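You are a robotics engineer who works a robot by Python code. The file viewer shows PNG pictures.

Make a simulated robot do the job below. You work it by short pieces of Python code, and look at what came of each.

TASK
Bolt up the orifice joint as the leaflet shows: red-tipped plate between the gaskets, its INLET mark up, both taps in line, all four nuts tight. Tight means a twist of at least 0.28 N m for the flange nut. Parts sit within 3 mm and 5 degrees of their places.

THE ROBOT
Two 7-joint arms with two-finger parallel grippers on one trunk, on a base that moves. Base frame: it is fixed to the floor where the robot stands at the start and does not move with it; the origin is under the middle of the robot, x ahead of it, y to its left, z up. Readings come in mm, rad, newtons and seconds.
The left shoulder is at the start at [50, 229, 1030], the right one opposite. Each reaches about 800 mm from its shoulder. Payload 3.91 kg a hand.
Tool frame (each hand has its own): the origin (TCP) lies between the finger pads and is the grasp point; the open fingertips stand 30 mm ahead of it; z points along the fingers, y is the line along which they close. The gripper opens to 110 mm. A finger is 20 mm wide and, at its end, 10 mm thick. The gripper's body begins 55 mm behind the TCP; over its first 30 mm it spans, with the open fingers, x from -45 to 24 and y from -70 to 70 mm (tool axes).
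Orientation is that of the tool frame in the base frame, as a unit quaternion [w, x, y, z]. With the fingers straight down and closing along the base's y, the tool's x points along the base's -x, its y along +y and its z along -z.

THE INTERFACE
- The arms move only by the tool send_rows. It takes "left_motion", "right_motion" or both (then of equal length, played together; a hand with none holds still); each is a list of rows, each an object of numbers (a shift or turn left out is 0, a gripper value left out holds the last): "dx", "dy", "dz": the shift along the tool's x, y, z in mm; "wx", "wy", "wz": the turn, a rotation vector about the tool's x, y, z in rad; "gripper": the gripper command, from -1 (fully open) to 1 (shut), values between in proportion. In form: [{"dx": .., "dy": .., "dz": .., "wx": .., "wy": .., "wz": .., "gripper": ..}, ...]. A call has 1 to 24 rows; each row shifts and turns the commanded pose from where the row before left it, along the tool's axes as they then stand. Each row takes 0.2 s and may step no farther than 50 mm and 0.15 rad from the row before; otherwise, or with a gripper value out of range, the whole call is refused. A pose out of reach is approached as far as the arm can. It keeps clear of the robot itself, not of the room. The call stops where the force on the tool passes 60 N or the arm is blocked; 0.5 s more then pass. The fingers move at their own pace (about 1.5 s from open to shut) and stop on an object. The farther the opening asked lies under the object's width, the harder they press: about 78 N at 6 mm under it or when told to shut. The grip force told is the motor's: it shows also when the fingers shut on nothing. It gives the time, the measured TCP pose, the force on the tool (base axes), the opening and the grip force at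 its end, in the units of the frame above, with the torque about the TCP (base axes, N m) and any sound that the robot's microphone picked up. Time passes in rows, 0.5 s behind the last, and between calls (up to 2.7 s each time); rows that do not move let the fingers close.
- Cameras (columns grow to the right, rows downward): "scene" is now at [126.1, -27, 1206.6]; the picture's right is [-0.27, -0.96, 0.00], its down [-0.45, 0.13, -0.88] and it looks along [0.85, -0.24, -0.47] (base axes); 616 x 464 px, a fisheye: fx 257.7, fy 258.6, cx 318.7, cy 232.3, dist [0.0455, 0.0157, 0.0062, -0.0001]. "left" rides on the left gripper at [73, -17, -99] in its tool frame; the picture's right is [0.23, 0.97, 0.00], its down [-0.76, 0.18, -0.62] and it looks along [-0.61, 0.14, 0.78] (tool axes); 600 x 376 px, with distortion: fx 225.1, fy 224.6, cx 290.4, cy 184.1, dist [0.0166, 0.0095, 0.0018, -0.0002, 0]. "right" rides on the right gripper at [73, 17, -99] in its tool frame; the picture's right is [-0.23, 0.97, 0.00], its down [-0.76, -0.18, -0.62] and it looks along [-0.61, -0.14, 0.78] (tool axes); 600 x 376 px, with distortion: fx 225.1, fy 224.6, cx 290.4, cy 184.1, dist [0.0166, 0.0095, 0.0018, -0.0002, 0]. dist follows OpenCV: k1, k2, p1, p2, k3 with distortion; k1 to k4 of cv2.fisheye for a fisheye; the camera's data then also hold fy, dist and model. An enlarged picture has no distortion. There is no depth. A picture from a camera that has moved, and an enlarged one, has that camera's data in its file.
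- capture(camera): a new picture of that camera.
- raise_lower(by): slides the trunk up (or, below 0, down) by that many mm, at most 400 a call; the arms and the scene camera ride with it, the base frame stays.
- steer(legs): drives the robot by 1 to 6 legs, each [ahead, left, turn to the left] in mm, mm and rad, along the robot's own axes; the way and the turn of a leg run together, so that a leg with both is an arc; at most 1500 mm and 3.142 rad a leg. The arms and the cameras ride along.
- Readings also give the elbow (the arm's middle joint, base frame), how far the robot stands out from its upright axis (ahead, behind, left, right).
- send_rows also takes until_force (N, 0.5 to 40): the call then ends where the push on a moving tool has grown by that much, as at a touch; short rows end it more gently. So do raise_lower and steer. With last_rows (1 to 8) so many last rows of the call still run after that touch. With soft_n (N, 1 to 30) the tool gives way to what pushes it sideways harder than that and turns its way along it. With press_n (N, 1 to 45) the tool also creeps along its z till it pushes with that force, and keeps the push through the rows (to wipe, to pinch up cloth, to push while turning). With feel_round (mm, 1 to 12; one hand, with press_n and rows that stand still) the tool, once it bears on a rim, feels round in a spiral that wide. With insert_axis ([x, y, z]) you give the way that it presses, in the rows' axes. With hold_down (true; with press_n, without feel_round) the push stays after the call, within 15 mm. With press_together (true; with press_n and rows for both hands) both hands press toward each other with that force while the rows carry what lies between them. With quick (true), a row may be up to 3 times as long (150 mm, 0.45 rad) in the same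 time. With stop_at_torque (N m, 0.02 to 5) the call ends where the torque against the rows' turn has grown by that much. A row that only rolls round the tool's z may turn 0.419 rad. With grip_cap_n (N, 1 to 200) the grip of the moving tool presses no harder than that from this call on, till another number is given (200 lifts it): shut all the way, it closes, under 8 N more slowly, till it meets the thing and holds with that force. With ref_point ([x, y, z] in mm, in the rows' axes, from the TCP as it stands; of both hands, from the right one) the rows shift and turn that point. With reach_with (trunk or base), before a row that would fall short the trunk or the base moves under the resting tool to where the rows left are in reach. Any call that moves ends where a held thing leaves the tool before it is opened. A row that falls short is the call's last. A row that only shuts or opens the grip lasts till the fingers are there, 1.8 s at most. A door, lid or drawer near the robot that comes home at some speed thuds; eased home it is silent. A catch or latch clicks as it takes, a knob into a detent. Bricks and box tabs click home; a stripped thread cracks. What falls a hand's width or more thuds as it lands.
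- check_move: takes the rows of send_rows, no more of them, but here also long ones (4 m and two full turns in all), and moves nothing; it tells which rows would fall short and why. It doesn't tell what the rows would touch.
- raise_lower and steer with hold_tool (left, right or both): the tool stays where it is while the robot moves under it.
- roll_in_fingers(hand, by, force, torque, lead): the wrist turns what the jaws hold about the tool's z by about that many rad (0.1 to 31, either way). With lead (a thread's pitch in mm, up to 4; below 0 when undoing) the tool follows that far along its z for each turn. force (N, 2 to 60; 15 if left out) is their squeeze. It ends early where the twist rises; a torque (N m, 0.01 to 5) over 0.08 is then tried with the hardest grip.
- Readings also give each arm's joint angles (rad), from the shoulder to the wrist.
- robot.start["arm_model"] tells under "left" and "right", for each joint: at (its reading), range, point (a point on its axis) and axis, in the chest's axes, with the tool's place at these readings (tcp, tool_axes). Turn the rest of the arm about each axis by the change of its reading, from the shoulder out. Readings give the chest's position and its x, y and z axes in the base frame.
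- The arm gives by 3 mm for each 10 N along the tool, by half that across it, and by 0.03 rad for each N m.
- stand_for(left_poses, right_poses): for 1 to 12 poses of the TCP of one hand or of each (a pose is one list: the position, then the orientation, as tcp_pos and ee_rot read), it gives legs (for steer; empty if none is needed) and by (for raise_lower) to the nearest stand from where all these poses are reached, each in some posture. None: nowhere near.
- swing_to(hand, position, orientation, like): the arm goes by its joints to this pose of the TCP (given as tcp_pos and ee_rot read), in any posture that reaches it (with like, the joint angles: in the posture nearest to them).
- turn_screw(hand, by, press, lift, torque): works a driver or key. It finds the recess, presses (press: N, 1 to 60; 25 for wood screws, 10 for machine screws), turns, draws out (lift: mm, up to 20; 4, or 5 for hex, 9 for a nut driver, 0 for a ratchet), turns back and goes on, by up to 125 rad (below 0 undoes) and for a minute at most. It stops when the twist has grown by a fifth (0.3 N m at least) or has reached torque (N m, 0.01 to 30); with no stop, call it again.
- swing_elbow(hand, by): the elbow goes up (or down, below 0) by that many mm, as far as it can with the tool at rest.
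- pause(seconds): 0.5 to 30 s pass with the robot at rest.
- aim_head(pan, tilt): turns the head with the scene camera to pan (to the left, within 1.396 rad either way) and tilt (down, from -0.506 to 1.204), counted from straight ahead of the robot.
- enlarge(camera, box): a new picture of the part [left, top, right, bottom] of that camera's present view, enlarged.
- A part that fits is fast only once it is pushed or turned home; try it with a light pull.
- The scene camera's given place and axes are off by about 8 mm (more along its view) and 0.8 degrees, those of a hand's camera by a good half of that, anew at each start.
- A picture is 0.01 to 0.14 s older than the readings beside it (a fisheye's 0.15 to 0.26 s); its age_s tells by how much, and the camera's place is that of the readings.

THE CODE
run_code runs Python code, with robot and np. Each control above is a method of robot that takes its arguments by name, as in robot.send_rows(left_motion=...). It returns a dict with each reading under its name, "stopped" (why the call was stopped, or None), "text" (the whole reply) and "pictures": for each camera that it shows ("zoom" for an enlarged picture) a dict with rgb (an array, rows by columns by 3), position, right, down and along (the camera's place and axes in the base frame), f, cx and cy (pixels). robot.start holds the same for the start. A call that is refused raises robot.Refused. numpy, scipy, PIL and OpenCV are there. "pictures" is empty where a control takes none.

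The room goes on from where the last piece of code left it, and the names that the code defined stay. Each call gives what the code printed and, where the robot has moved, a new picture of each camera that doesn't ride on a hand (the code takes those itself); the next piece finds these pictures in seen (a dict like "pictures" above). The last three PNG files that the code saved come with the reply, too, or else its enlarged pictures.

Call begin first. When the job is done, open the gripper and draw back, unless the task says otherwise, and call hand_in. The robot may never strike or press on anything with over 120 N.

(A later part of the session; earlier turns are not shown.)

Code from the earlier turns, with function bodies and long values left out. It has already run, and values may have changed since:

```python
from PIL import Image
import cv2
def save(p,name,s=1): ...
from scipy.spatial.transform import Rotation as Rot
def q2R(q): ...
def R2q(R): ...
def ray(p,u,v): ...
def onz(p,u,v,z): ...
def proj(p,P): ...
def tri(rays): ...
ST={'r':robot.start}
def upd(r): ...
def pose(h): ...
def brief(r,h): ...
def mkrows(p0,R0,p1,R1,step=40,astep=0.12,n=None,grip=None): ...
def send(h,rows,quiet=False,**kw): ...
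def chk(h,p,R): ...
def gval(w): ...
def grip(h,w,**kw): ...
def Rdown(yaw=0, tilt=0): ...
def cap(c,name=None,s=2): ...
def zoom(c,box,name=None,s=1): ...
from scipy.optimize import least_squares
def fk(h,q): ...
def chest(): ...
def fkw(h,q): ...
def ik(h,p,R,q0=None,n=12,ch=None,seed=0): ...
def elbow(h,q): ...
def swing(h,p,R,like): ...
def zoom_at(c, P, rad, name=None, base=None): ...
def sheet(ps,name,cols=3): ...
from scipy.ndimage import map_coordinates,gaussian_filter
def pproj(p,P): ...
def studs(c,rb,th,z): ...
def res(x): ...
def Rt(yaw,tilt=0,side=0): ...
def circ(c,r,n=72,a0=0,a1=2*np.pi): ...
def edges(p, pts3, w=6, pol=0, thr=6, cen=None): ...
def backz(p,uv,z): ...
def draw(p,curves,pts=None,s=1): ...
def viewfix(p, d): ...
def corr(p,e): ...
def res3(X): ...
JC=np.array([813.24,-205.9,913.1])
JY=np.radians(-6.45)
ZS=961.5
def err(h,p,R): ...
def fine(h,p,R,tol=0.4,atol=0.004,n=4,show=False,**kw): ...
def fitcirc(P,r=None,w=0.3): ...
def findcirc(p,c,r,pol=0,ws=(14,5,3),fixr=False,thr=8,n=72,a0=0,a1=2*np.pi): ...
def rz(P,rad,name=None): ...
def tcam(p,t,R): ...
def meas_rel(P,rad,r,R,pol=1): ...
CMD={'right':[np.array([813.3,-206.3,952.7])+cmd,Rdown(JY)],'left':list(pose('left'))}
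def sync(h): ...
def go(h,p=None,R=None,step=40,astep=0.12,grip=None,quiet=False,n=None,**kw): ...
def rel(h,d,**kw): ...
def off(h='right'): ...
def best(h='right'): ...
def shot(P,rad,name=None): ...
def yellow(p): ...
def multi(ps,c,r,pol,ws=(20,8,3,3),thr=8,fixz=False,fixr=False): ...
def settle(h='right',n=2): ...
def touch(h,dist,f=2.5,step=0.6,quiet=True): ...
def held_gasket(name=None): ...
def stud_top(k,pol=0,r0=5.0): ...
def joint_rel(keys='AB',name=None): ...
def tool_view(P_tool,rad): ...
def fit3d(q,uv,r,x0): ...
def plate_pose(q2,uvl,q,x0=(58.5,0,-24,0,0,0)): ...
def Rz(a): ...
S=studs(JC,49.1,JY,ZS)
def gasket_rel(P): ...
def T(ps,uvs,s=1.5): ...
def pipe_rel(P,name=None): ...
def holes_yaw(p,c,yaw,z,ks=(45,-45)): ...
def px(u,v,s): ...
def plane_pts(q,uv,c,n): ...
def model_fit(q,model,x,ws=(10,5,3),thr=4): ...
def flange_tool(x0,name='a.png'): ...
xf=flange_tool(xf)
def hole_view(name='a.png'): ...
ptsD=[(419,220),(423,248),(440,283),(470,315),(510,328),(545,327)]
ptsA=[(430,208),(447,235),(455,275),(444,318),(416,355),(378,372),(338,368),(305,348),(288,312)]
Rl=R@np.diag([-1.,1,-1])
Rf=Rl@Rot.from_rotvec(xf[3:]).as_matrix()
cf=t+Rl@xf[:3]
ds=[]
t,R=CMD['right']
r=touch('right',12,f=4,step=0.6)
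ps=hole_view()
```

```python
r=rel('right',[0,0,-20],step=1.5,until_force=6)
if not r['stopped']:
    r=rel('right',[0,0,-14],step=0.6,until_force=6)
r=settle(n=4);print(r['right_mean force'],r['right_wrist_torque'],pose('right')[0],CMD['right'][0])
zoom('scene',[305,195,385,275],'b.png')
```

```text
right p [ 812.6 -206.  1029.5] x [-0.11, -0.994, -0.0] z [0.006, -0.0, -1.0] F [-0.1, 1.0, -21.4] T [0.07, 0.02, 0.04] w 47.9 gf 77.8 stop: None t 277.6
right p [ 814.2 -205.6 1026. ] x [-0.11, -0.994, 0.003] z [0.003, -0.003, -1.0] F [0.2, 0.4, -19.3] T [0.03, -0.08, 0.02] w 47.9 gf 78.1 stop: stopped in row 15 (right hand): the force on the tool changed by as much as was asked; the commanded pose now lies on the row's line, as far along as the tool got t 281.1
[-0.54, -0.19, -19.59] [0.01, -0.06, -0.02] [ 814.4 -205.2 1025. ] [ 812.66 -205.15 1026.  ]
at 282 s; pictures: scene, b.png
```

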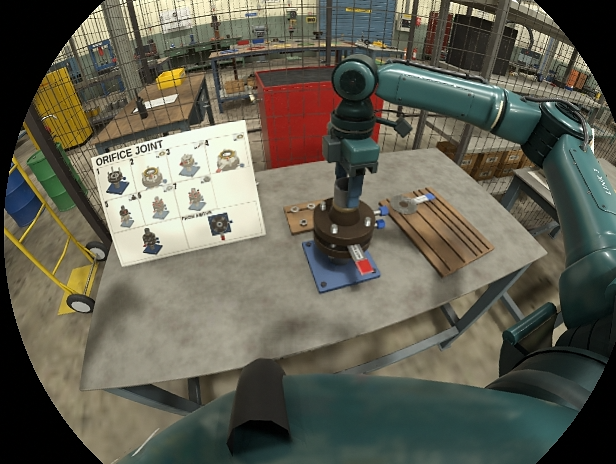

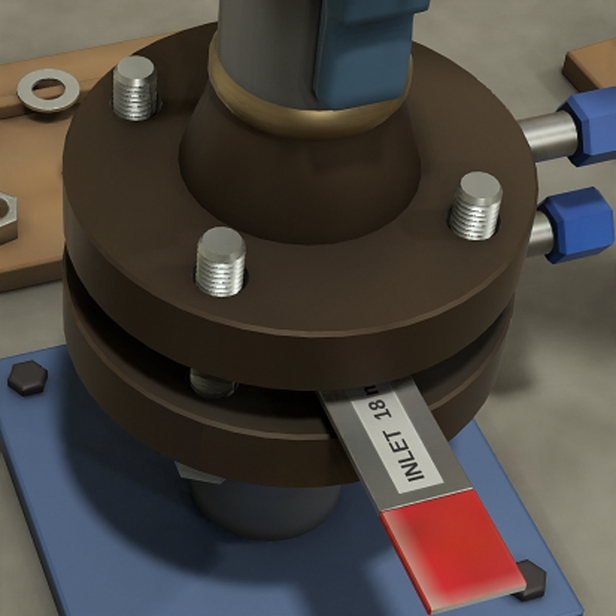

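```python
for i in range(8):
    rel('right',[0,0,-1.2],quiet=True);r=settle(n=3)
    print(r['right_mean force'],r['right_wrist_torque'],pose('right')[0],CMD['right'][0])
    if r['right_mean force'][2]>-2:break
xf2=flange_tool(xf)
```

```text
[-0.23, 0.54, -17.72] [0.01, -0.05, 0.0] [ 814.3 -205.1 1024.9] [ 812.66 -205.15 1024.8 ]
[2.29, -0.4, -14.71] [0.01, -0.04, 0.02] [ 813.9 -205.  1024.9] [ 812.66 -205.15 1023.6 ]
[1.71, -0.68, -8.74] [-0.03, 0.01, -0.01] [ 813.9 -204.9 1024.9] [ 812.66 -205.15 1022.4 ]
[2.03, -0.42, -5.53] [-0.02, -0.01, -0.02] [ 813.9 -204.9 1024.9] [ 812.66 -205.15 1021.2 ]
[2.32, -0.8, -3.61] [-0.03, 0.0, 0.04] [ 812.3 -205.  1024.5] [ 812.66 -205.15 1020.  ]
[2.26, -1.01, -1.4] [-0.05, 0.04, 0.02] [ 812.3 -205.  1024.5] [ 812.66 -205.15 1018.8 ]
flange in tool [ -0.03  -0.26 -76.38] [ 0.23  0.05 -0.05] res 0.063 167
at 288 s; pictures: scene, a.png
```

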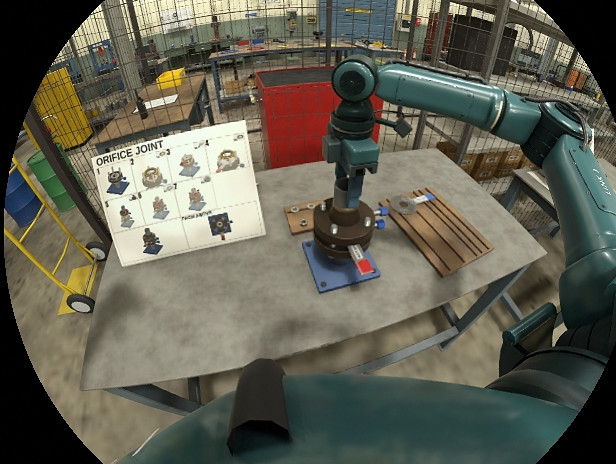

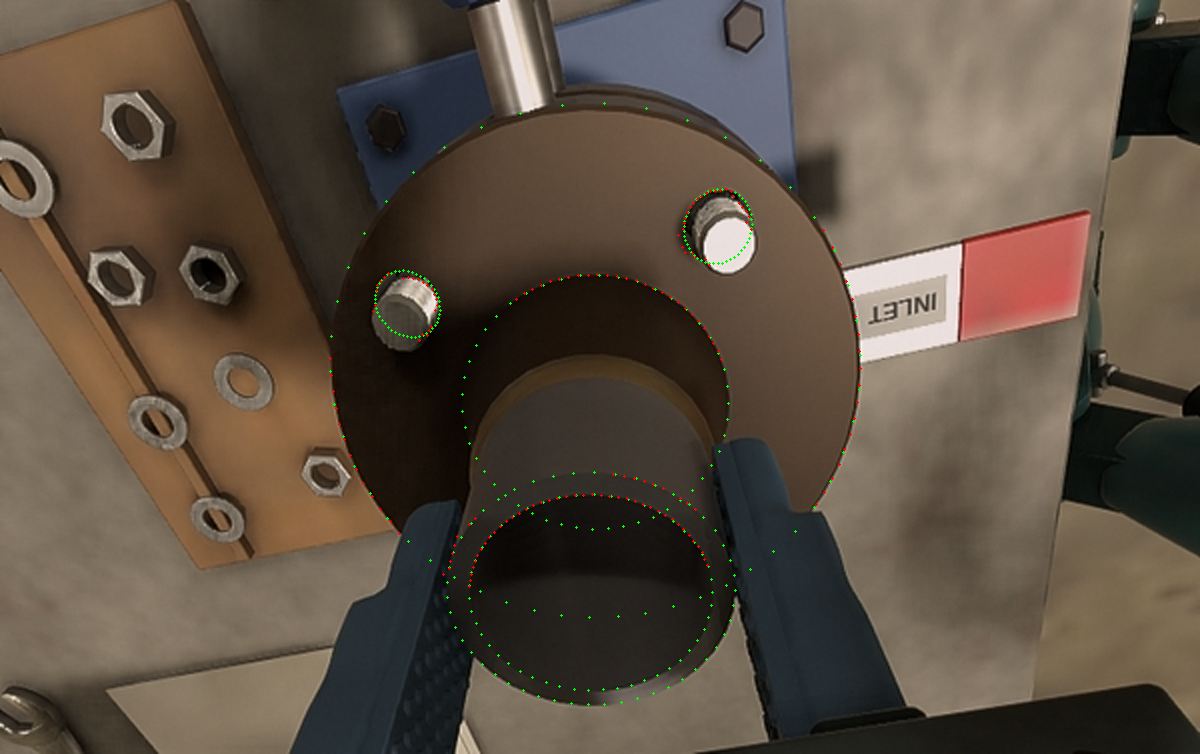

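```python
grip('right',66,quiet=True);settle(n=2)
go('right',[813.2,-205.9,1080],Rdown(JY+np.pi/2),step=10);settle(n=3);off()
p=shot([JC[0],JC[1],955],75);save(p,'a.png',2)
zoom('scene',[300,185,400,285],'b.png')
```

```text
right p [ 813.4 -205.6 1078.9] x [-0.11, -0.994, 0.001] z [0.004, -0.002, -1.0] F [0.2, -0.1, 0.4] T [0.01, 0.01, 0.0] w 65.7 gf 0.0 stop: None t 293.2
cmd-read [-0.2 -0.1  1.5] [ 1.  1. -2.]
at 294 s; pictures: scene, a.png, b.png
```

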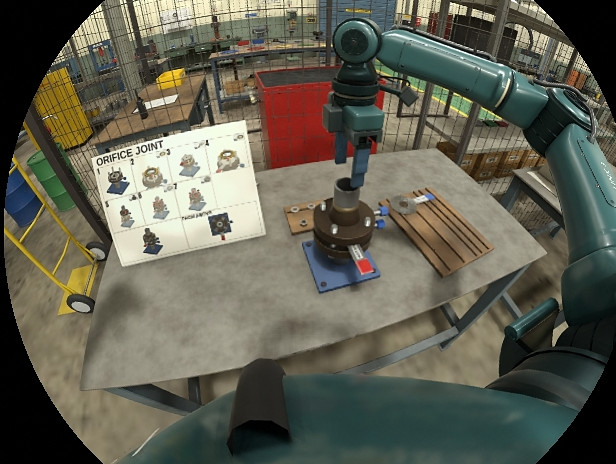

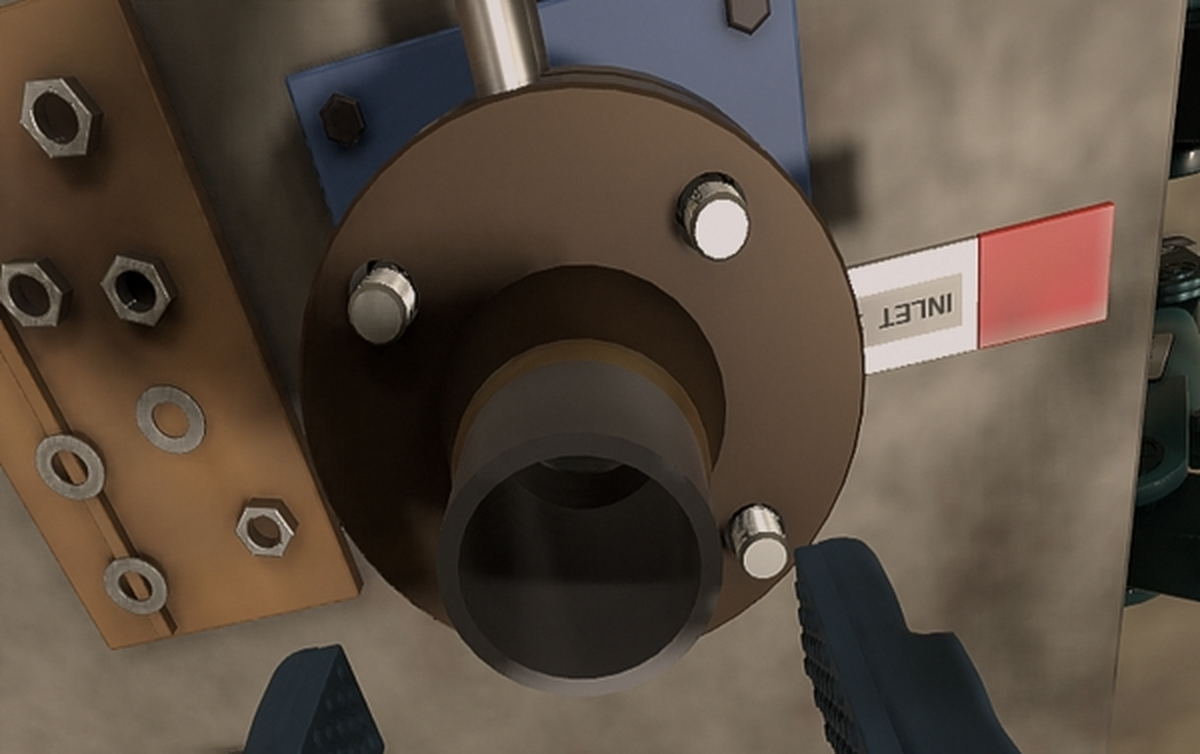

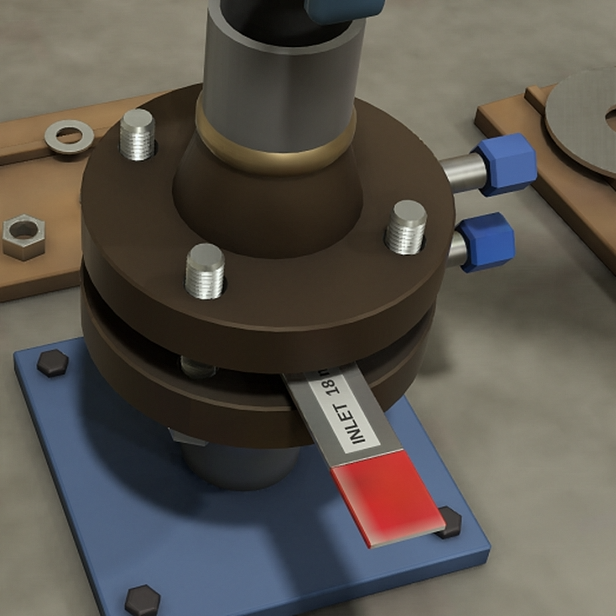

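```python
go('right',[813,-206,1120],quiet=True)
go('right',[740,-300,1130],Rdown(0),quiet=True)
r=upd(robot.steer(legs=[[-18,-75,0]]));print(r['stopped'],r['robot x, y, heading'])
r=upd(robot.steer(legs=[[0,0,0.47]]));print(r['stopped'],r['robot x, y, heading'],r['stands out'])
r=upd(robot.aim_head(pan=-0.62,tilt=0.75))
sync('right');sync('left')
c,C=chest();print('shoulder',c+C@[50,-229,0],pose('right')[0],pose('left')[0])
```

```text
None [337.7, -44.8, -0.102]
None [335.0, -45.3, 0.368] [458.0, 295.0, 564.0, 549.0]
shoulder [ 466.85 -242.7  1150.4 ] [ 822.7 -161.8 1128.8] [ 514.1  425.4 1256.9]
at 302 s; pictures: scene
```

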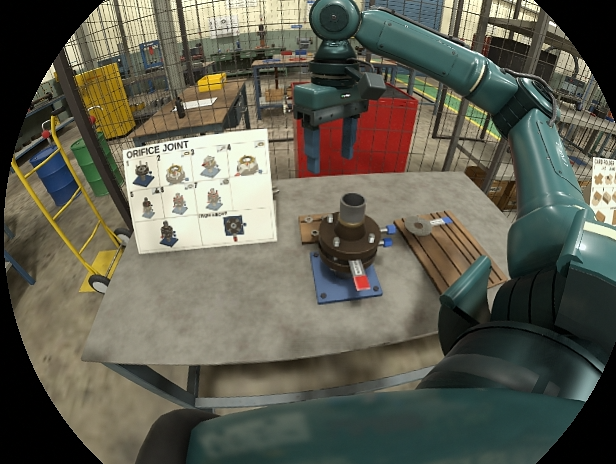

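```python
def seg_d(a,b,c,d,n=40):
    P=np.linspace(a,b,n);Q=np.linspace(c,d,n);return np.linalg.norm(P[:,None]-Q[None],axis=2).min()
def clear():
    r=ST['r'];t,R=pose('right');w=t-R[:,2]*190
    print('q',r['right_joint angles'],'elbow',r['right_elbow'],'forearm axis to pipe',round(seg_d(np.array(r['right_elbow']),w,np.r_[JC[:2],900],np.r_[JC[:2],1024]),0))
go('right',[880,-230,1130],Rdown(JY+np.pi/2),quiet=True,grip=gval(40));clear()
go('right',[975,-230,1060],Rdown(JY+np.pi),quiet=True);clear()
go('right',[975,-230,940],step=20);settle(n=3);off();clear()
cap('right','a.png')
```

```text
q [1.984, 1.122, -1.585, 1.644, 1.787, -1.909, -0.538] elbow [695.2, -445.7, 1211.6] forearm axis to pipe 275.0
q [1.813, 0.953, -1.632, 1.25, 1.662, -1.749, -2.361] elbow [731.6, -397.0, 1194.3] forearm axis to pipe 228.0
right p [ 976.3 -232.8  940.3] x [0.993, -0.116, -0.002] z [-0.002, 0.0, -1.0] F [-0.4, 0.3, 0.2] T [0.02, -0.01, 0.02] w 40.0 gf 0.0 stop: None t 309.4
cmd-read [-1.2  2.9 -0.6] [-0. -2.  4.]
q [1.566, 0.984, -1.646, 1.299, 1.59, -1.496, -2.347] elbow [729.8, -405.1, 1156.1] forearm axis to pipe 164.0
at 310 s; pictures: scene, a.png
```

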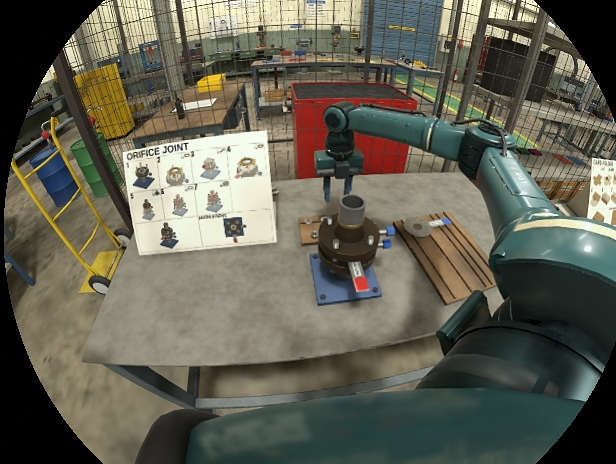

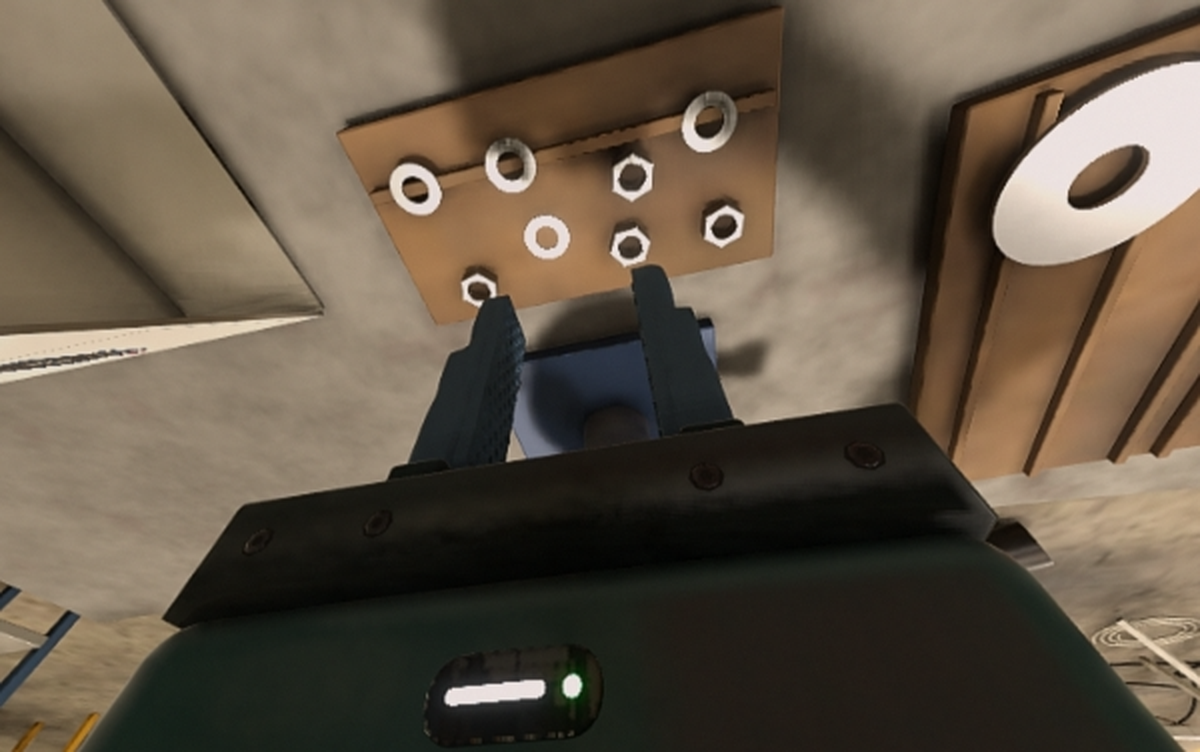

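```python
f0=tcam(cap('right'),*best())
UV=dict(w3=(416,188),w2=(510,166),w1=(709,121),wf=(547,237),n4=(479,289),n2=(630,247),n3=(632,177),n1=(724,226))
ZG=dict(w3=822,w2=822,w1=822,wf=816,n4=824,n2=824,n3=824,n1=824)
IT={k:onz(f0,*px(*uv,2),ZG[k]) for k,uv in UV.items()}
V1={k:shot(P,17) for k,P in IT.items()}
go('right',[985,-260,930],Rdown(JY+np.pi/2+0.2),step=20,quiet=True);settle(n=3);off();clear()
V2={k:shot(P,17) for k,P in IT.items()}
sheet([cv2.resize(V[k]['rgb'],None,fx=.75,fy=.75,interpolation=cv2.INTER_AREA) for V in (V1,V2) for k in IT],'a.png',4)
print(IT)
```

```text
cmd-read [-0.1  1.8  0.7] [-3. -3. -5.]
q [1.527, 1.014, -1.621, 1.243, 1.58, -1.482, -1.066] elbow [727.3, -414.3, 1147.5] forearm axis to pipe 173.0
{'w3': array([1013.27, -163.04,  822.  ]), 'w2': array([1007.18, -209.55,  822.  ]), 'w1': array([ 994.29, -299.68,  822.  ]), 'wf': array([ 967.57, -211.33,  816.  ]), 'n4': array([ 955.64, -166.49,  824.  ]), 'n2': array([ 950.94, -251.27,  824.  ]), 'n3': array([ 983.86, -261.6 ,  824.  ]), 'n1': array([ 945.58, -298.52,  824.  ])}
at 314 s; pictures: scene, a.png
```

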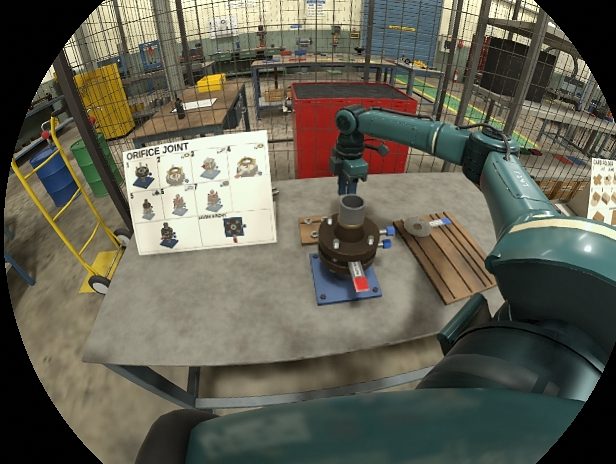

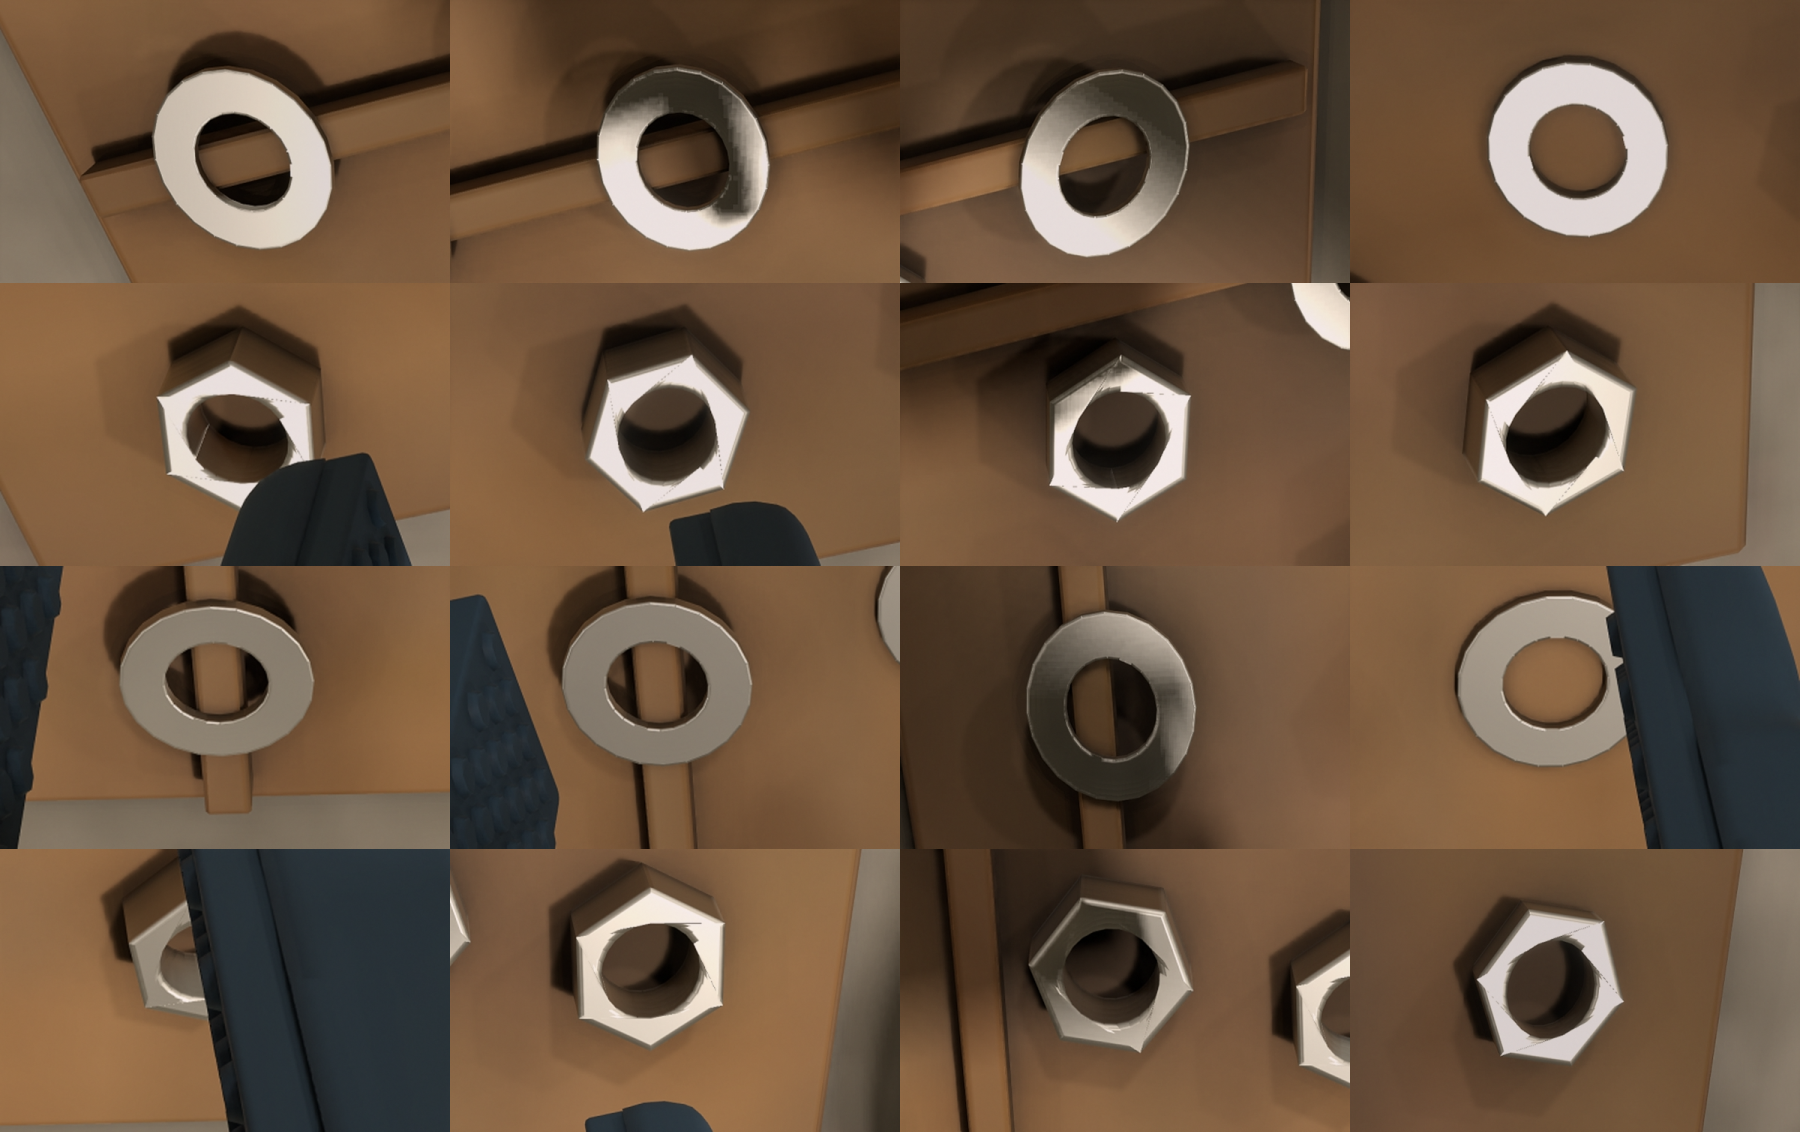

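```python
def grey(p):
    # "not brown" image: steel is neutral, board and flange are brown
    q=dict(p);q.pop('_g',None);a=p['rgb'].astype(float)+6
    y=np.clip((a[...,2]/a[...,0]-0.45)*500,0,255);q['rgb']=np.repeat(y[...,None],3,2).astype(np.uint8);return q
WP={}
for k in ('w1','w2','w3','wf'):
    x,Es=multi([grey(V1[k]),grey(V2[k])],IT[k],12,-1,ws=(25,8,3));WP[k]=x
    x2,_=multi([V1[k],V2[k]],x[:3],6.5,1,ws=(8,3))
NC={'n2':([(608,381),(692,355),(747,411),(724,488),(643,512),(588,458)],[(722,924),(722,1005),(651,1047),(581,1017),(577,938),(651,889)]),
    'n3':([(1121,355),(1190,396),(1186,477),(1117,520),(1050,485),(1053,401)],[(1165,915),(1192,989),(1141,1051),(1062,1041),(1033,964),(1081,901)]),
    'n1':([(1567,351),(1634,391),(1623,469),(1546,515),(1479,480),(1487,401)],[(1602,921),(1623,1002),(1571,1061),(1502,1055),(1478,979),(1526,911)]),
    'n4':([(232,364),(309,404),(170,474),(158,398)],[])}
def cell(uv): return px(uv[0]%450,uv[1]%283,.75)
for k,(a,b) in NC.items():
    for z in (821,824):
        o=[]
        for V,pts in ((V1,a),(V2,b)):
            if not pts:continue
            P=backz(V[k],np.array([cell(u) for u in pts]),z);c,r,_=fitcirc(P)
            an=np.angle(np.mean(np.exp(6j*np.arctan2(P[:,1]-c[1],P[:,0]-c[0]))))/6
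            o.append((c.round(1).tolist(),round(float(r),2),round(float(np.degrees(an)),1)))
        print(k,z,o)
```

```text
[ 994.91 -300.94  822.89   11.89] [([994.0, -299.9], 11.86, 0.09), ([995.0, -301.1], 11.87, 0.02)]
[ 993.58 -299.69  822.65    6.46] [([993.5, -299.7], 6.41, 0.05), ([994.4, -300.5], 6.58, 0.09)]
[1007.91 -210.97  822.32   11.89] [([1007.0, -210.0], 11.89, 0.06), ([1008.1, -211.2], 11.87, 0.03)]
[1006.74 -209.8   822.07    6.43] [([1006.7, -209.7], 6.43, 0.04), ([1007.9, -210.9], 6.31, 0.08)]
[1013.31 -162.92  821.63   12.  ] [([1012.5, -162.3], 12.07, 0.09), ([1013.6, -163.1], 11.95, 0.03)]
[1013.18 -163.14  821.96    6.29] [([1012.6, -162.5], 6.22, 0.09), ([1013.5, -163.4], 6.33, 0.03)]
[ 967.01 -211.33  814.08   12.19] [([966.7, -210.9], 12.14, 0.09), ([968.0, -211.8], 11.92, 0.03)]
[ 967.22 -211.62  814.83    6.55] [([966.5, -210.9], 6.5, 0.03), ([967.9, -212.3], 6.43, 0.03)]
n2 821 [([948.7, -251.3], 10.87, 27.7), ([951.0, -251.9], 10.72, 27.7)]
n2 824 [([950.1, -251.4], 10.73, 27.7), ([951.3, -253.1], 10.57, 27.7)]
n3 821 [([982.2, -261.9], 10.85, -17.4), ([984.4, -262.0], 10.74, -16.8)]
n3 824 [([983.1, -261.8], 10.7, -17.4), ([984.2, -263.1], 10.58, -16.8)]
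n1 821 [([943.3, -299.2], 10.77, -15.5), ([945.6, -299.9], 10.83, -14.7)]
n1 824 [([944.7, -298.6], 10.63, -15.5), ([946.0, -300.5], 10.67, -14.7)]
n4 821 [([952.6, -164.6], 10.78, -22.6)]
n4 824 [([953.9, -165.9], 10.64, -22.6)]
at 314 s; pictures: none, as the robot has not moved
```

```python
def washer_rel(P,name=None,ws=(25,8,3),show=True):
    p=shot(P,18);g=grey(p)
    c,r,m,uv=findcirc(g,P,11.9,-1,ws=ws,thr=12)
    c2,r2,m2,uv2=findcirc(g,c,6.45,+1,ws=(8,3),thr=12)
    if name: Image.fromarray(draw(p,[circ(c,r,32),circ(c2,r2,24)],np.r_[uv,uv2],1.5)).save(name)
    d=c-p['tcp'][0];d3=(p['position']+(c-p['position'])*11.9/r)-p['tcp'][0]
    if show: print('washer rel at given z',d,'r',round(r,2),round(m,2),'by size',d3,'inner',c2-p['tcp'][0],round(r2,2),round(m2,2))
    return d,d3
W=np.array([994.5,-300.3,822.3]);YW=JY+np.pi/2
go('right',[W[0],W[1],900],Rdown(YW),step=20,grip=gval(32),quiet=True)
go('right',[W[0],W[1],862],step=10,quiet=True);settle(n=3);off();clear()
d,d3=washer_rel(W,'a.png')
rel('right',[d[0],d[1],0],quiet=True);settle()
d,d3=washer_rel(W,'a.png')
assert np.hypot(*d[:2])<1.5
r=touch('right',24,f=2.5,step=0.7)
d,d3=washer_rel(W,'a.png')
```

```text
cmd-read [0.5 2.2 2.1] [-3. -3.  1.]
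q [1.372, 1.016, -1.606, 1.103, 1.574, -1.339, -1.002] elbow [722.0, -414.3, 1116.9] forearm axis to pipe 168.0
washer rel at given z [  0.98   0.5  -38.65] r 11.92 0.03 by size [  0.94   0.39 -38.44] inner [  0.96   0.49 -38.65] 6.26 0.03
washer rel at given z [ -0.23  -0.07 -38.9 ] r 11.93 0.03 by size [ -0.3   -0.26 -38.53] inner [ -0.25  -0.09 -38.9 ] 6.28 0.03
touch read [ 995.6 -300.1  842.1] cmd [ 995.48 -299.8   842.1 ] F [0.9, -1.0, 0.7] stopped in row 6 (right hand): the force
washer rel at given z [ -0.49  -1.83 -19.8 ] r 11.81 0.02 by size [ -0.28  -1.28 -20.74] inner [ -0.51  -1.85 -19.8 ] 6.2 0.03
at 324 s; pictures: scene, a.png
```

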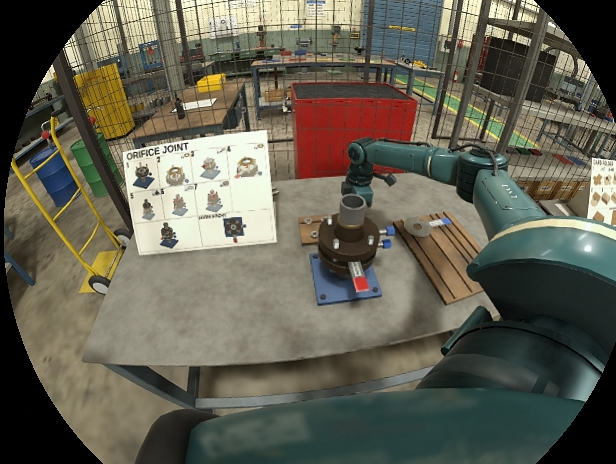

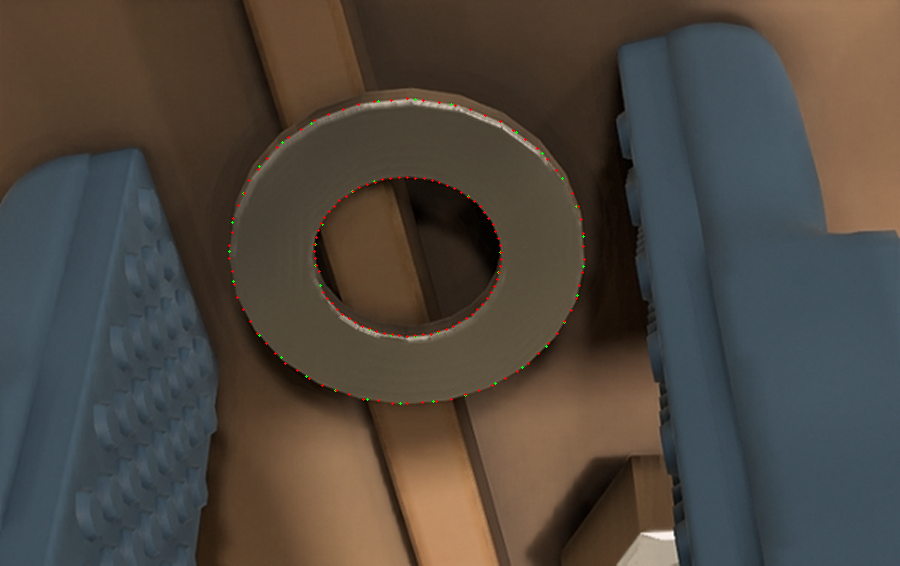

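```python
rel('right',[-0.2,-1.0,4.6],step=2,quiet=True);settle()
d,d3=washer_rel(W)
r=send('right',[dict(gripper=1.0)],grip_cap_n=20);settle(n=3);brief(ST['r'],'right')
rel('right',[0,0,25],step=4,quiet=True);settle()
def held_washer(name='a.png'):
    q=tool_view([0,0,25],17);g=grey(q)
    c,r,m,uv=findcirc(g,[0,-0.4,-25.3],11.9,-1,ws=(20,8,3),thr=12)
    c2,r2,m2,uv2=findcirc(g,c,6.3,+1,ws=(8,3),thr=12)
    if name: Image.fromarray(draw(q,[circ(c,r,32),circ(c2,r2,24)],np.r_[uv,uv2],1.5)).save(name)
    d3=q['position']+(c-q['position'])*11.9/r
    print('held',c,round(r,2),round(m,2),'by size',d3,'inner',c2,round(r2,2),round(m2,2),'3d',fit3d(q,uv2,6.28,c2));return c2,d3
hw,hw3=held_washer()
```

```text
washer rel at given z [  0.07  -0.07 -23.5 ] r 11.83 0.03 by size [  0.22   0.35 -24.22] inner [  0.08  -0.08 -23.5 ] 6.2 0.04
right p [ 994.9 -303.2  845. ] x [-0.113, -0.994, -0.003] z [-0.003, 0.003, -1.0] F [0.0, -0.1, 0.3] T [-0.04, 0.01, -0.03] w 22.9 gf 19.3 stop: None t 326.9
right p [ 994.9 -303.3  845. ] x [-0.113, -0.994, -0.003] z [-0.003, 0.003, -1.0] F [-0.4, 0.2, 0.0] T [-0.04, -0.03, -0.01] w 22.9 gf 19.0 stop: None t 327.6
held [  0.83  -0.38 -25.3 ] 11.92 0.05 by size [  0.72  -0.35 -25.1 ] inner [  0.82  -0.43 -25.3 ] 6.39 0.05 3d (array([ -1.46,   0.15, -21.44]), array([0.12, 2.23]), np.float64(0.03221750787360822))
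at 330 s; pictures: scene, a.png
```

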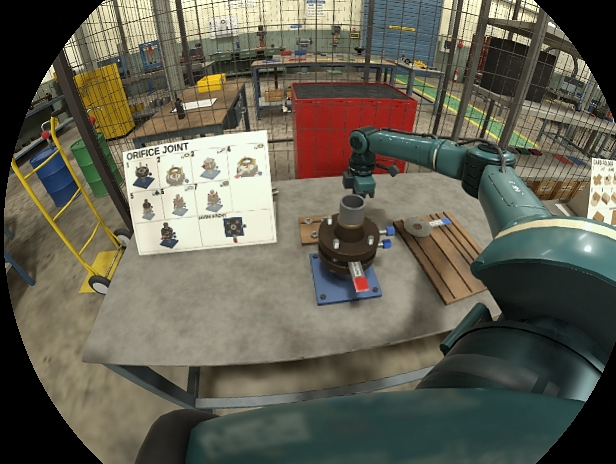

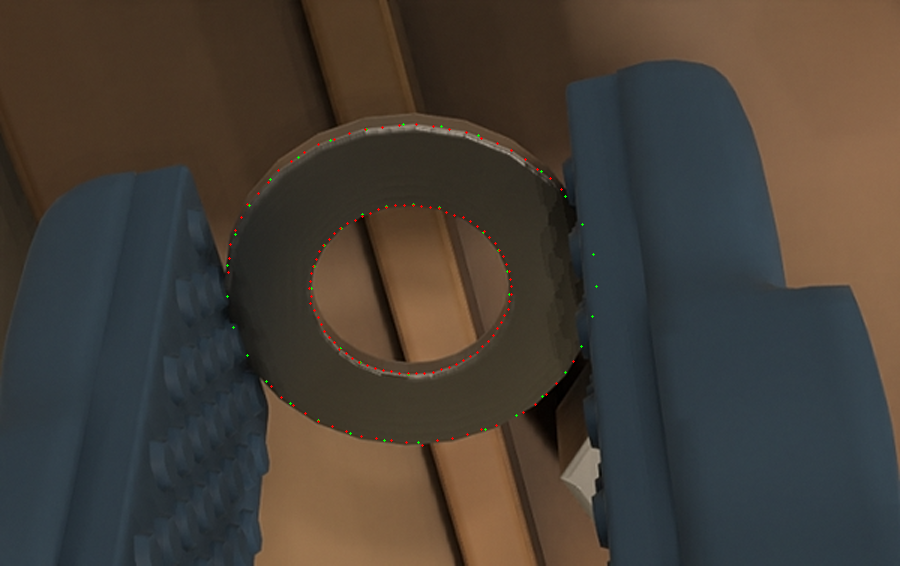

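```python
YAWS=dict(A=JY+np.pi/4,B=JY-np.pi/4,D=JY+3*np.pi/4,C=JY+np.radians(205))
S=studs(JC,49.1,JY,ZS)
def over(k,z=1022,yaw=None):
    t=CMD['right'][0]
    if t[2]<1075: go('right',[t[0],t[1],1085],step=35,quiet=True)
    go('right',[S[k][0],S[k][1],1085],Rdown(YAWS[k] if yaw is None else yaw),step=30,astep=0.14,quiet=True)
    go('right',[S[k][0],S[k][1],z],step=15,quiet=True,until_force=6);settle(n=3);off();clear()
def level(R=None):
    # take out the hand's lean by the reading
    t,Rc=CMD['right'];z=pose('right')[1][:,2];a=np.cross(z,[0,0,-1.])
    if np.linalg.norm(a)>0.004: go('right',t,Rot.from_rotvec(0.8*a).as_matrix()@Rc,quiet=True);settle()
over('D')
d,r_,m,im=stud_top('D');print(d,r_,m)
p=shot(S['D']+[0,0,10],35);save(p,'a.png',1.5);Image.fromarray(im).save('b.png')
```

```text
cmd-read [ 0.24 -0.6   0.  ] [ 4. -2. -0.]
q [1.524, 1.306, -1.337, 1.929, 1.623, -1.754, -1.248] elbow [667.0, -478.5, 1155.8] forearm axis to pipe 193.0
[ -0.71   1.7  -60.5 ] 4.977845436551749 0.027671604922903548
at 337 s; pictures: scene, a.png, b.png
```

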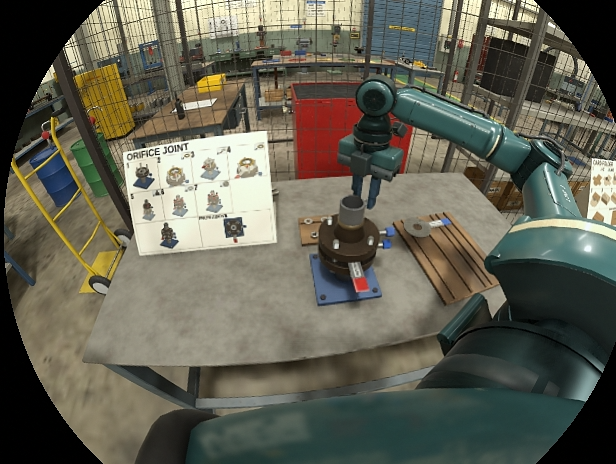

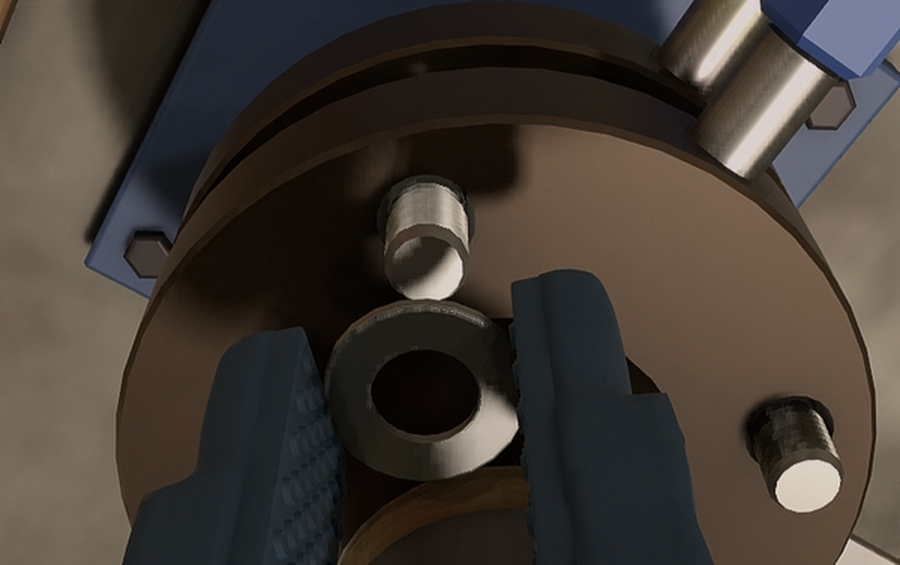

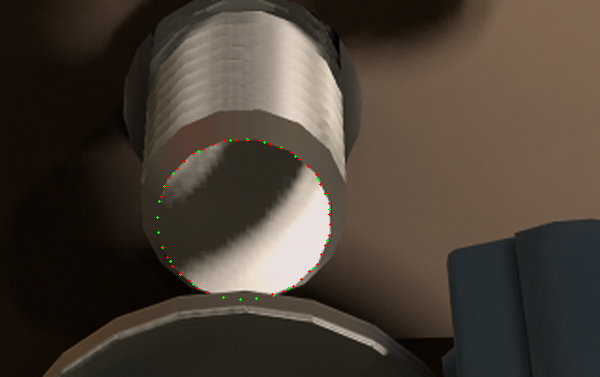

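```python
def inbase(v):
    return best()[1]@np.diag([-1.,1,-1])@np.array(v,float)
hw=np.array([0.72,-0.4,-25.1])
e=d-inbase(hw)
r=rel('right',[e[0],e[1],d[2]+29.3],step=5,until_force=4);settle(n=3);off()
def through(k,hw,rin=6.4,name='a.png'):
    t,R=best();c=t+inbase(hw);p=shot(c,15)
    p2=dict(p);p2['rgb']=(255*(p['rgb']/255.)**0.7).astype(np.uint8)
    Image.fromarray(draw(p2,[circ(c,rin,24),circ([c[0],c[1],ZS],5,32)],s=1.5)).save(name);return p
p=through('D',hw)
```

```text
right p [ 841.7 -245.2  991.2] x [0.623, -0.782, 0.002] z [-0.002, -0.004, -1.0] F [0.4, 0.9, 0.3] T [0.02, -0.06, -0.01] w 22.9 gf 18.2 stop: None t 339.0
cmd-read [ 1.71  1.78 -0.6 ] [ 4. -2. -0.]
at 340 s; pictures: scene, a.png
```

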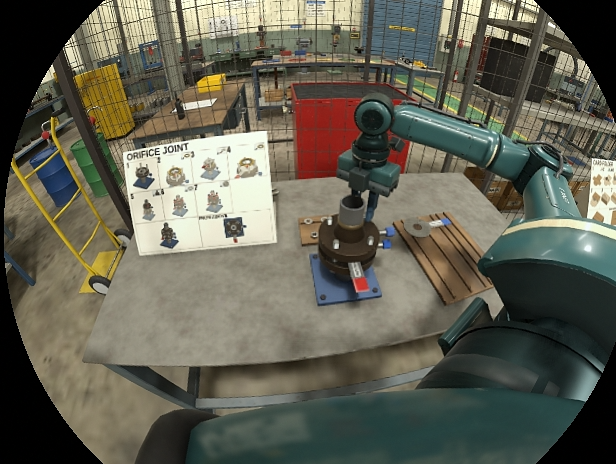

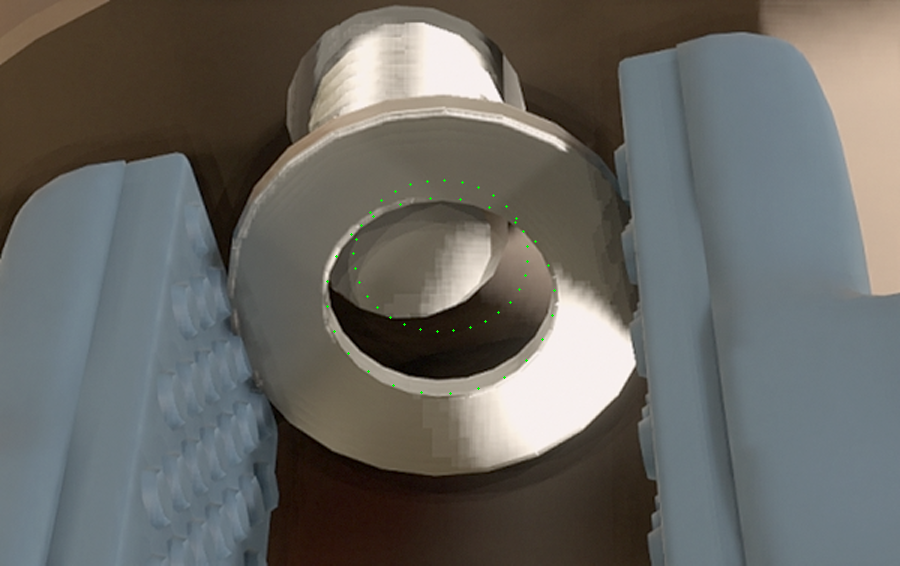

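```python
def stud_through(hw,rin=6.4,th=2.5,name='a.png',rng=3.5):
    t,R=best();c=t+inbase(hw);p=shot(c,15)
    a=gaussian_filter(np.log(p['rgb'].astype(float)+8),(1,1,0))
    H,W_=a.shape[:2];mask=np.ones((H,W_),np.uint8)
    for zz in (0,-th):
        m=np.zeros((H,W_),np.uint8);cv2.fillPoly(m,[np.round(pproj(p,circ(c+[0,0,zz],rin-0.35,48))).astype(np.int32)],1);mask&=m
    gy,gx=np.gradient(a[...,2]);bs=(-1e9,None)
    for dx in np.arange(-rng,rng+.01,.1):
        for dy in np.arange(-rng,rng+.01,.1):
            cc=np.array([c[0]+dx,c[1]+dy,ZS-1]);q=pproj(p,circ(cc,5.93,96));n=q-q.mean(0);n/=np.linalg.norm(n,axis=1)[:,None]
            ok=mask[np.clip(np.round(q[:,1]).astype(int),0,H-1),np.clip(np.round(q[:,0]).astype(int),0,W_-1)]>0
            if ok.sum()<8:continue
            g=map_coordinates(gx,[q[ok,1],q[ok,0]],order=1)*n[ok,0]+map_coordinates(gy,[q[ok,1],q[ok,0]],order=1)*n[ok,1]
            s=np.minimum(np.abs(g),0.12).sum()
            if s>bs[0]:bs=(s,cc)
    cc=bs[1];p2=dict(p);p2['rgb']=(255*(p['rgb']/255.)**0.7).astype(np.uint8)
    im=draw(p2,[circ(c,rin,24),circ(cc,5.93,48)],s=1.5)
    if name:Image.fromarray(im).save(name)
    e=cc-c;print('stud minus part',e,'score',round(bs[0],2));return e,im
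ims=[]
for i in range(4):
    e,im=stud_through(hw);ims.append(im)
    if np.hypot(*e[:2])<0.45:break
    rel('right',[0.7*e[0],0.7*e[1],0],quiet=True);settle()
sheet(ims,'a.png',2)
```

```text
stud minus part [ 2.5 -0.4 -5.5] score 3.93
stud minus part [ 0.8  -0.4  -4.55] score 4.94
stud minus part [-0.1  1.1 -4.8] score 5.45
stud minus part [ 0.6   0.   -5.15] score 4.93
at 344 s; pictures: scene, a.png
```

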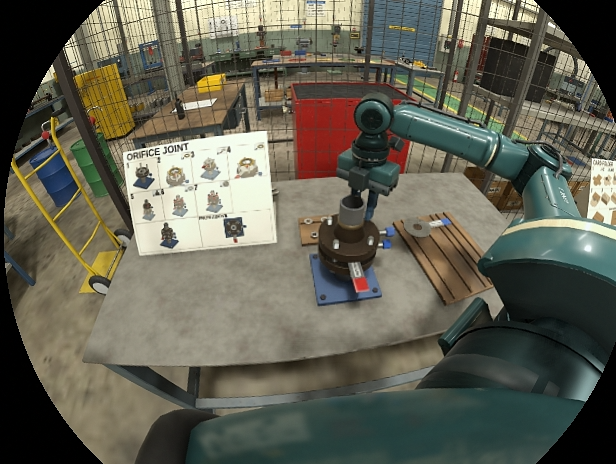

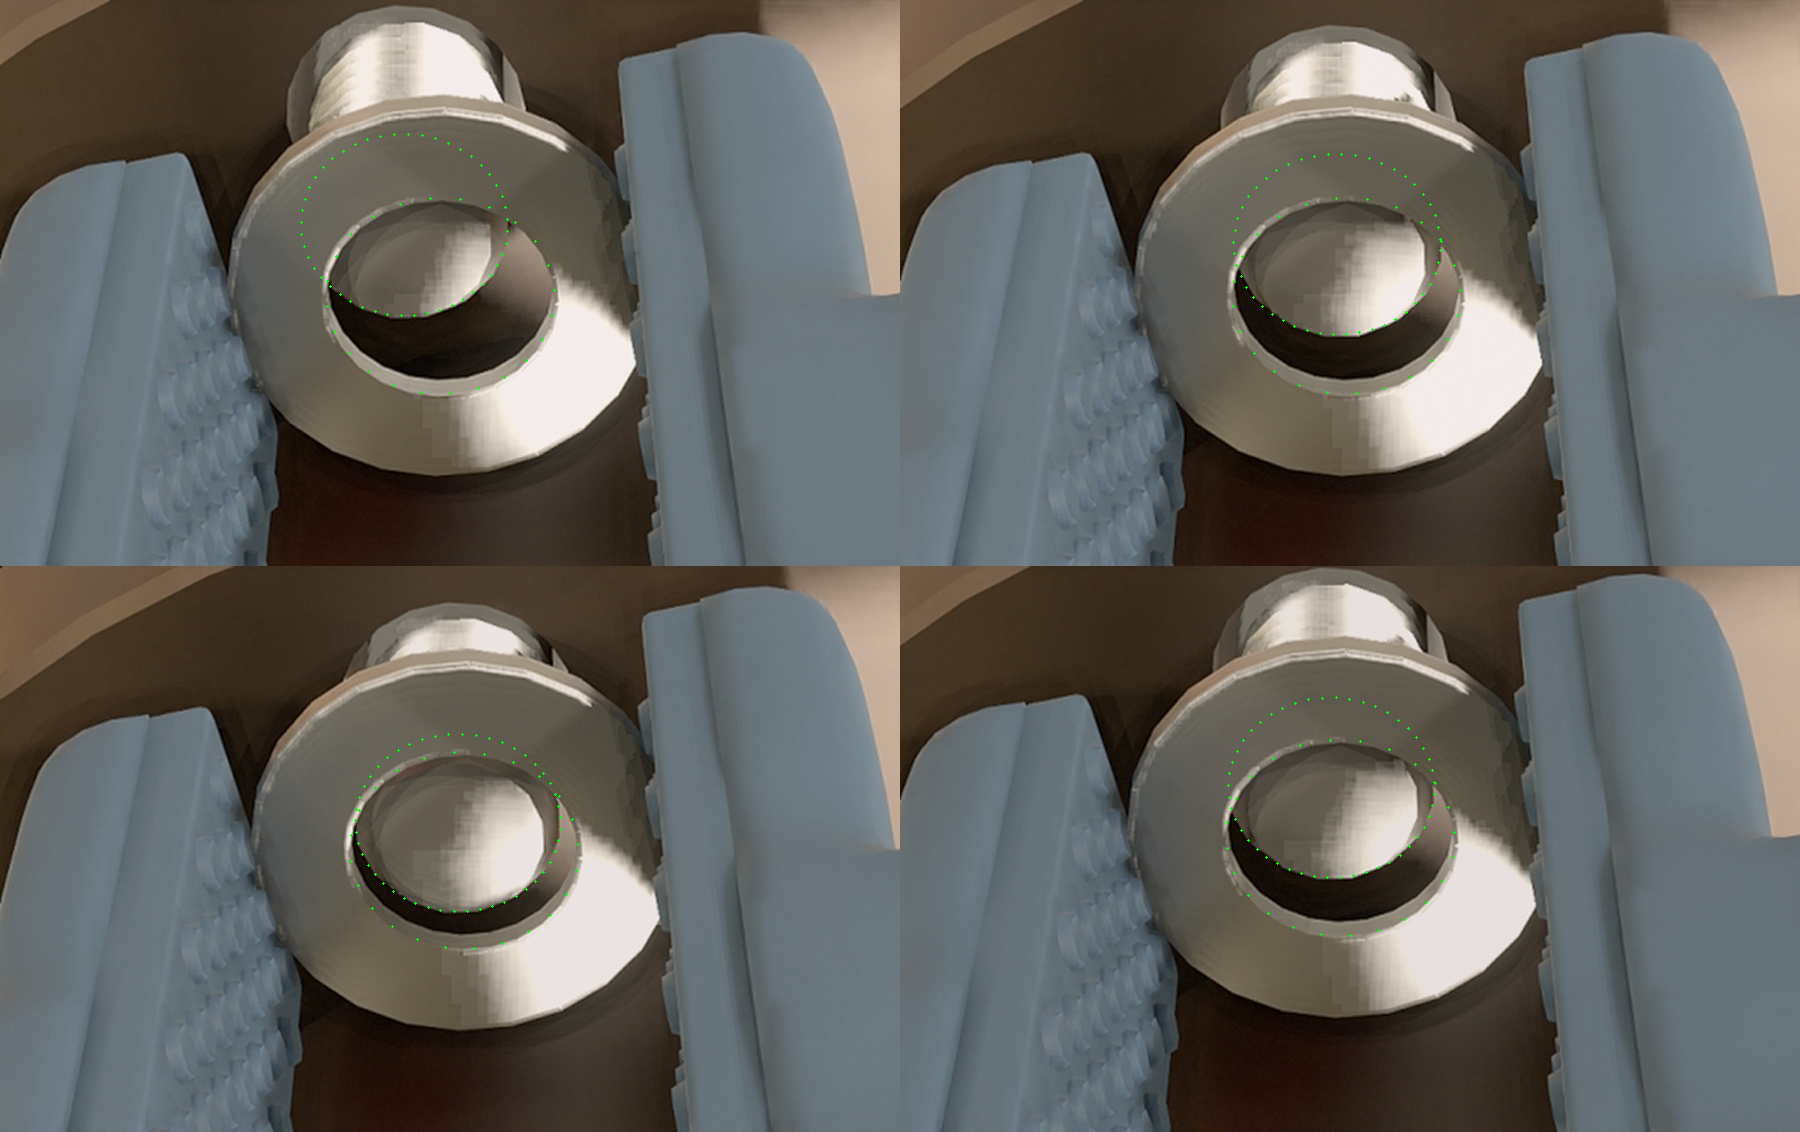

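```python
r=touch('right',7,f=2,step=0.4);brief(r,'right')
p=through('D',hw)
```

```text
touch read [ 846.6 -244.8  988.8] cmd [ 845.97 -243.11  988.8 ] F [-0.5, -0.2, -0.1] stopped in row 7 (right hand): the force
right p [ 846.6 -244.8  988.8] x [0.623, -0.782, 0.002] z [-0.002, -0.004, -1.0] F [-0.5, -0.2, -0.1] T [-0.03, 0.01, 0.0] w 22.9 gf 19.0 stop: stopped in row 7 (right hand): the force on the tool changed by as much as was asked; the commanded pose now lies on the row's line, as far along as the tool got t 345.6
at 346 s; pictures: scene, a.png
```

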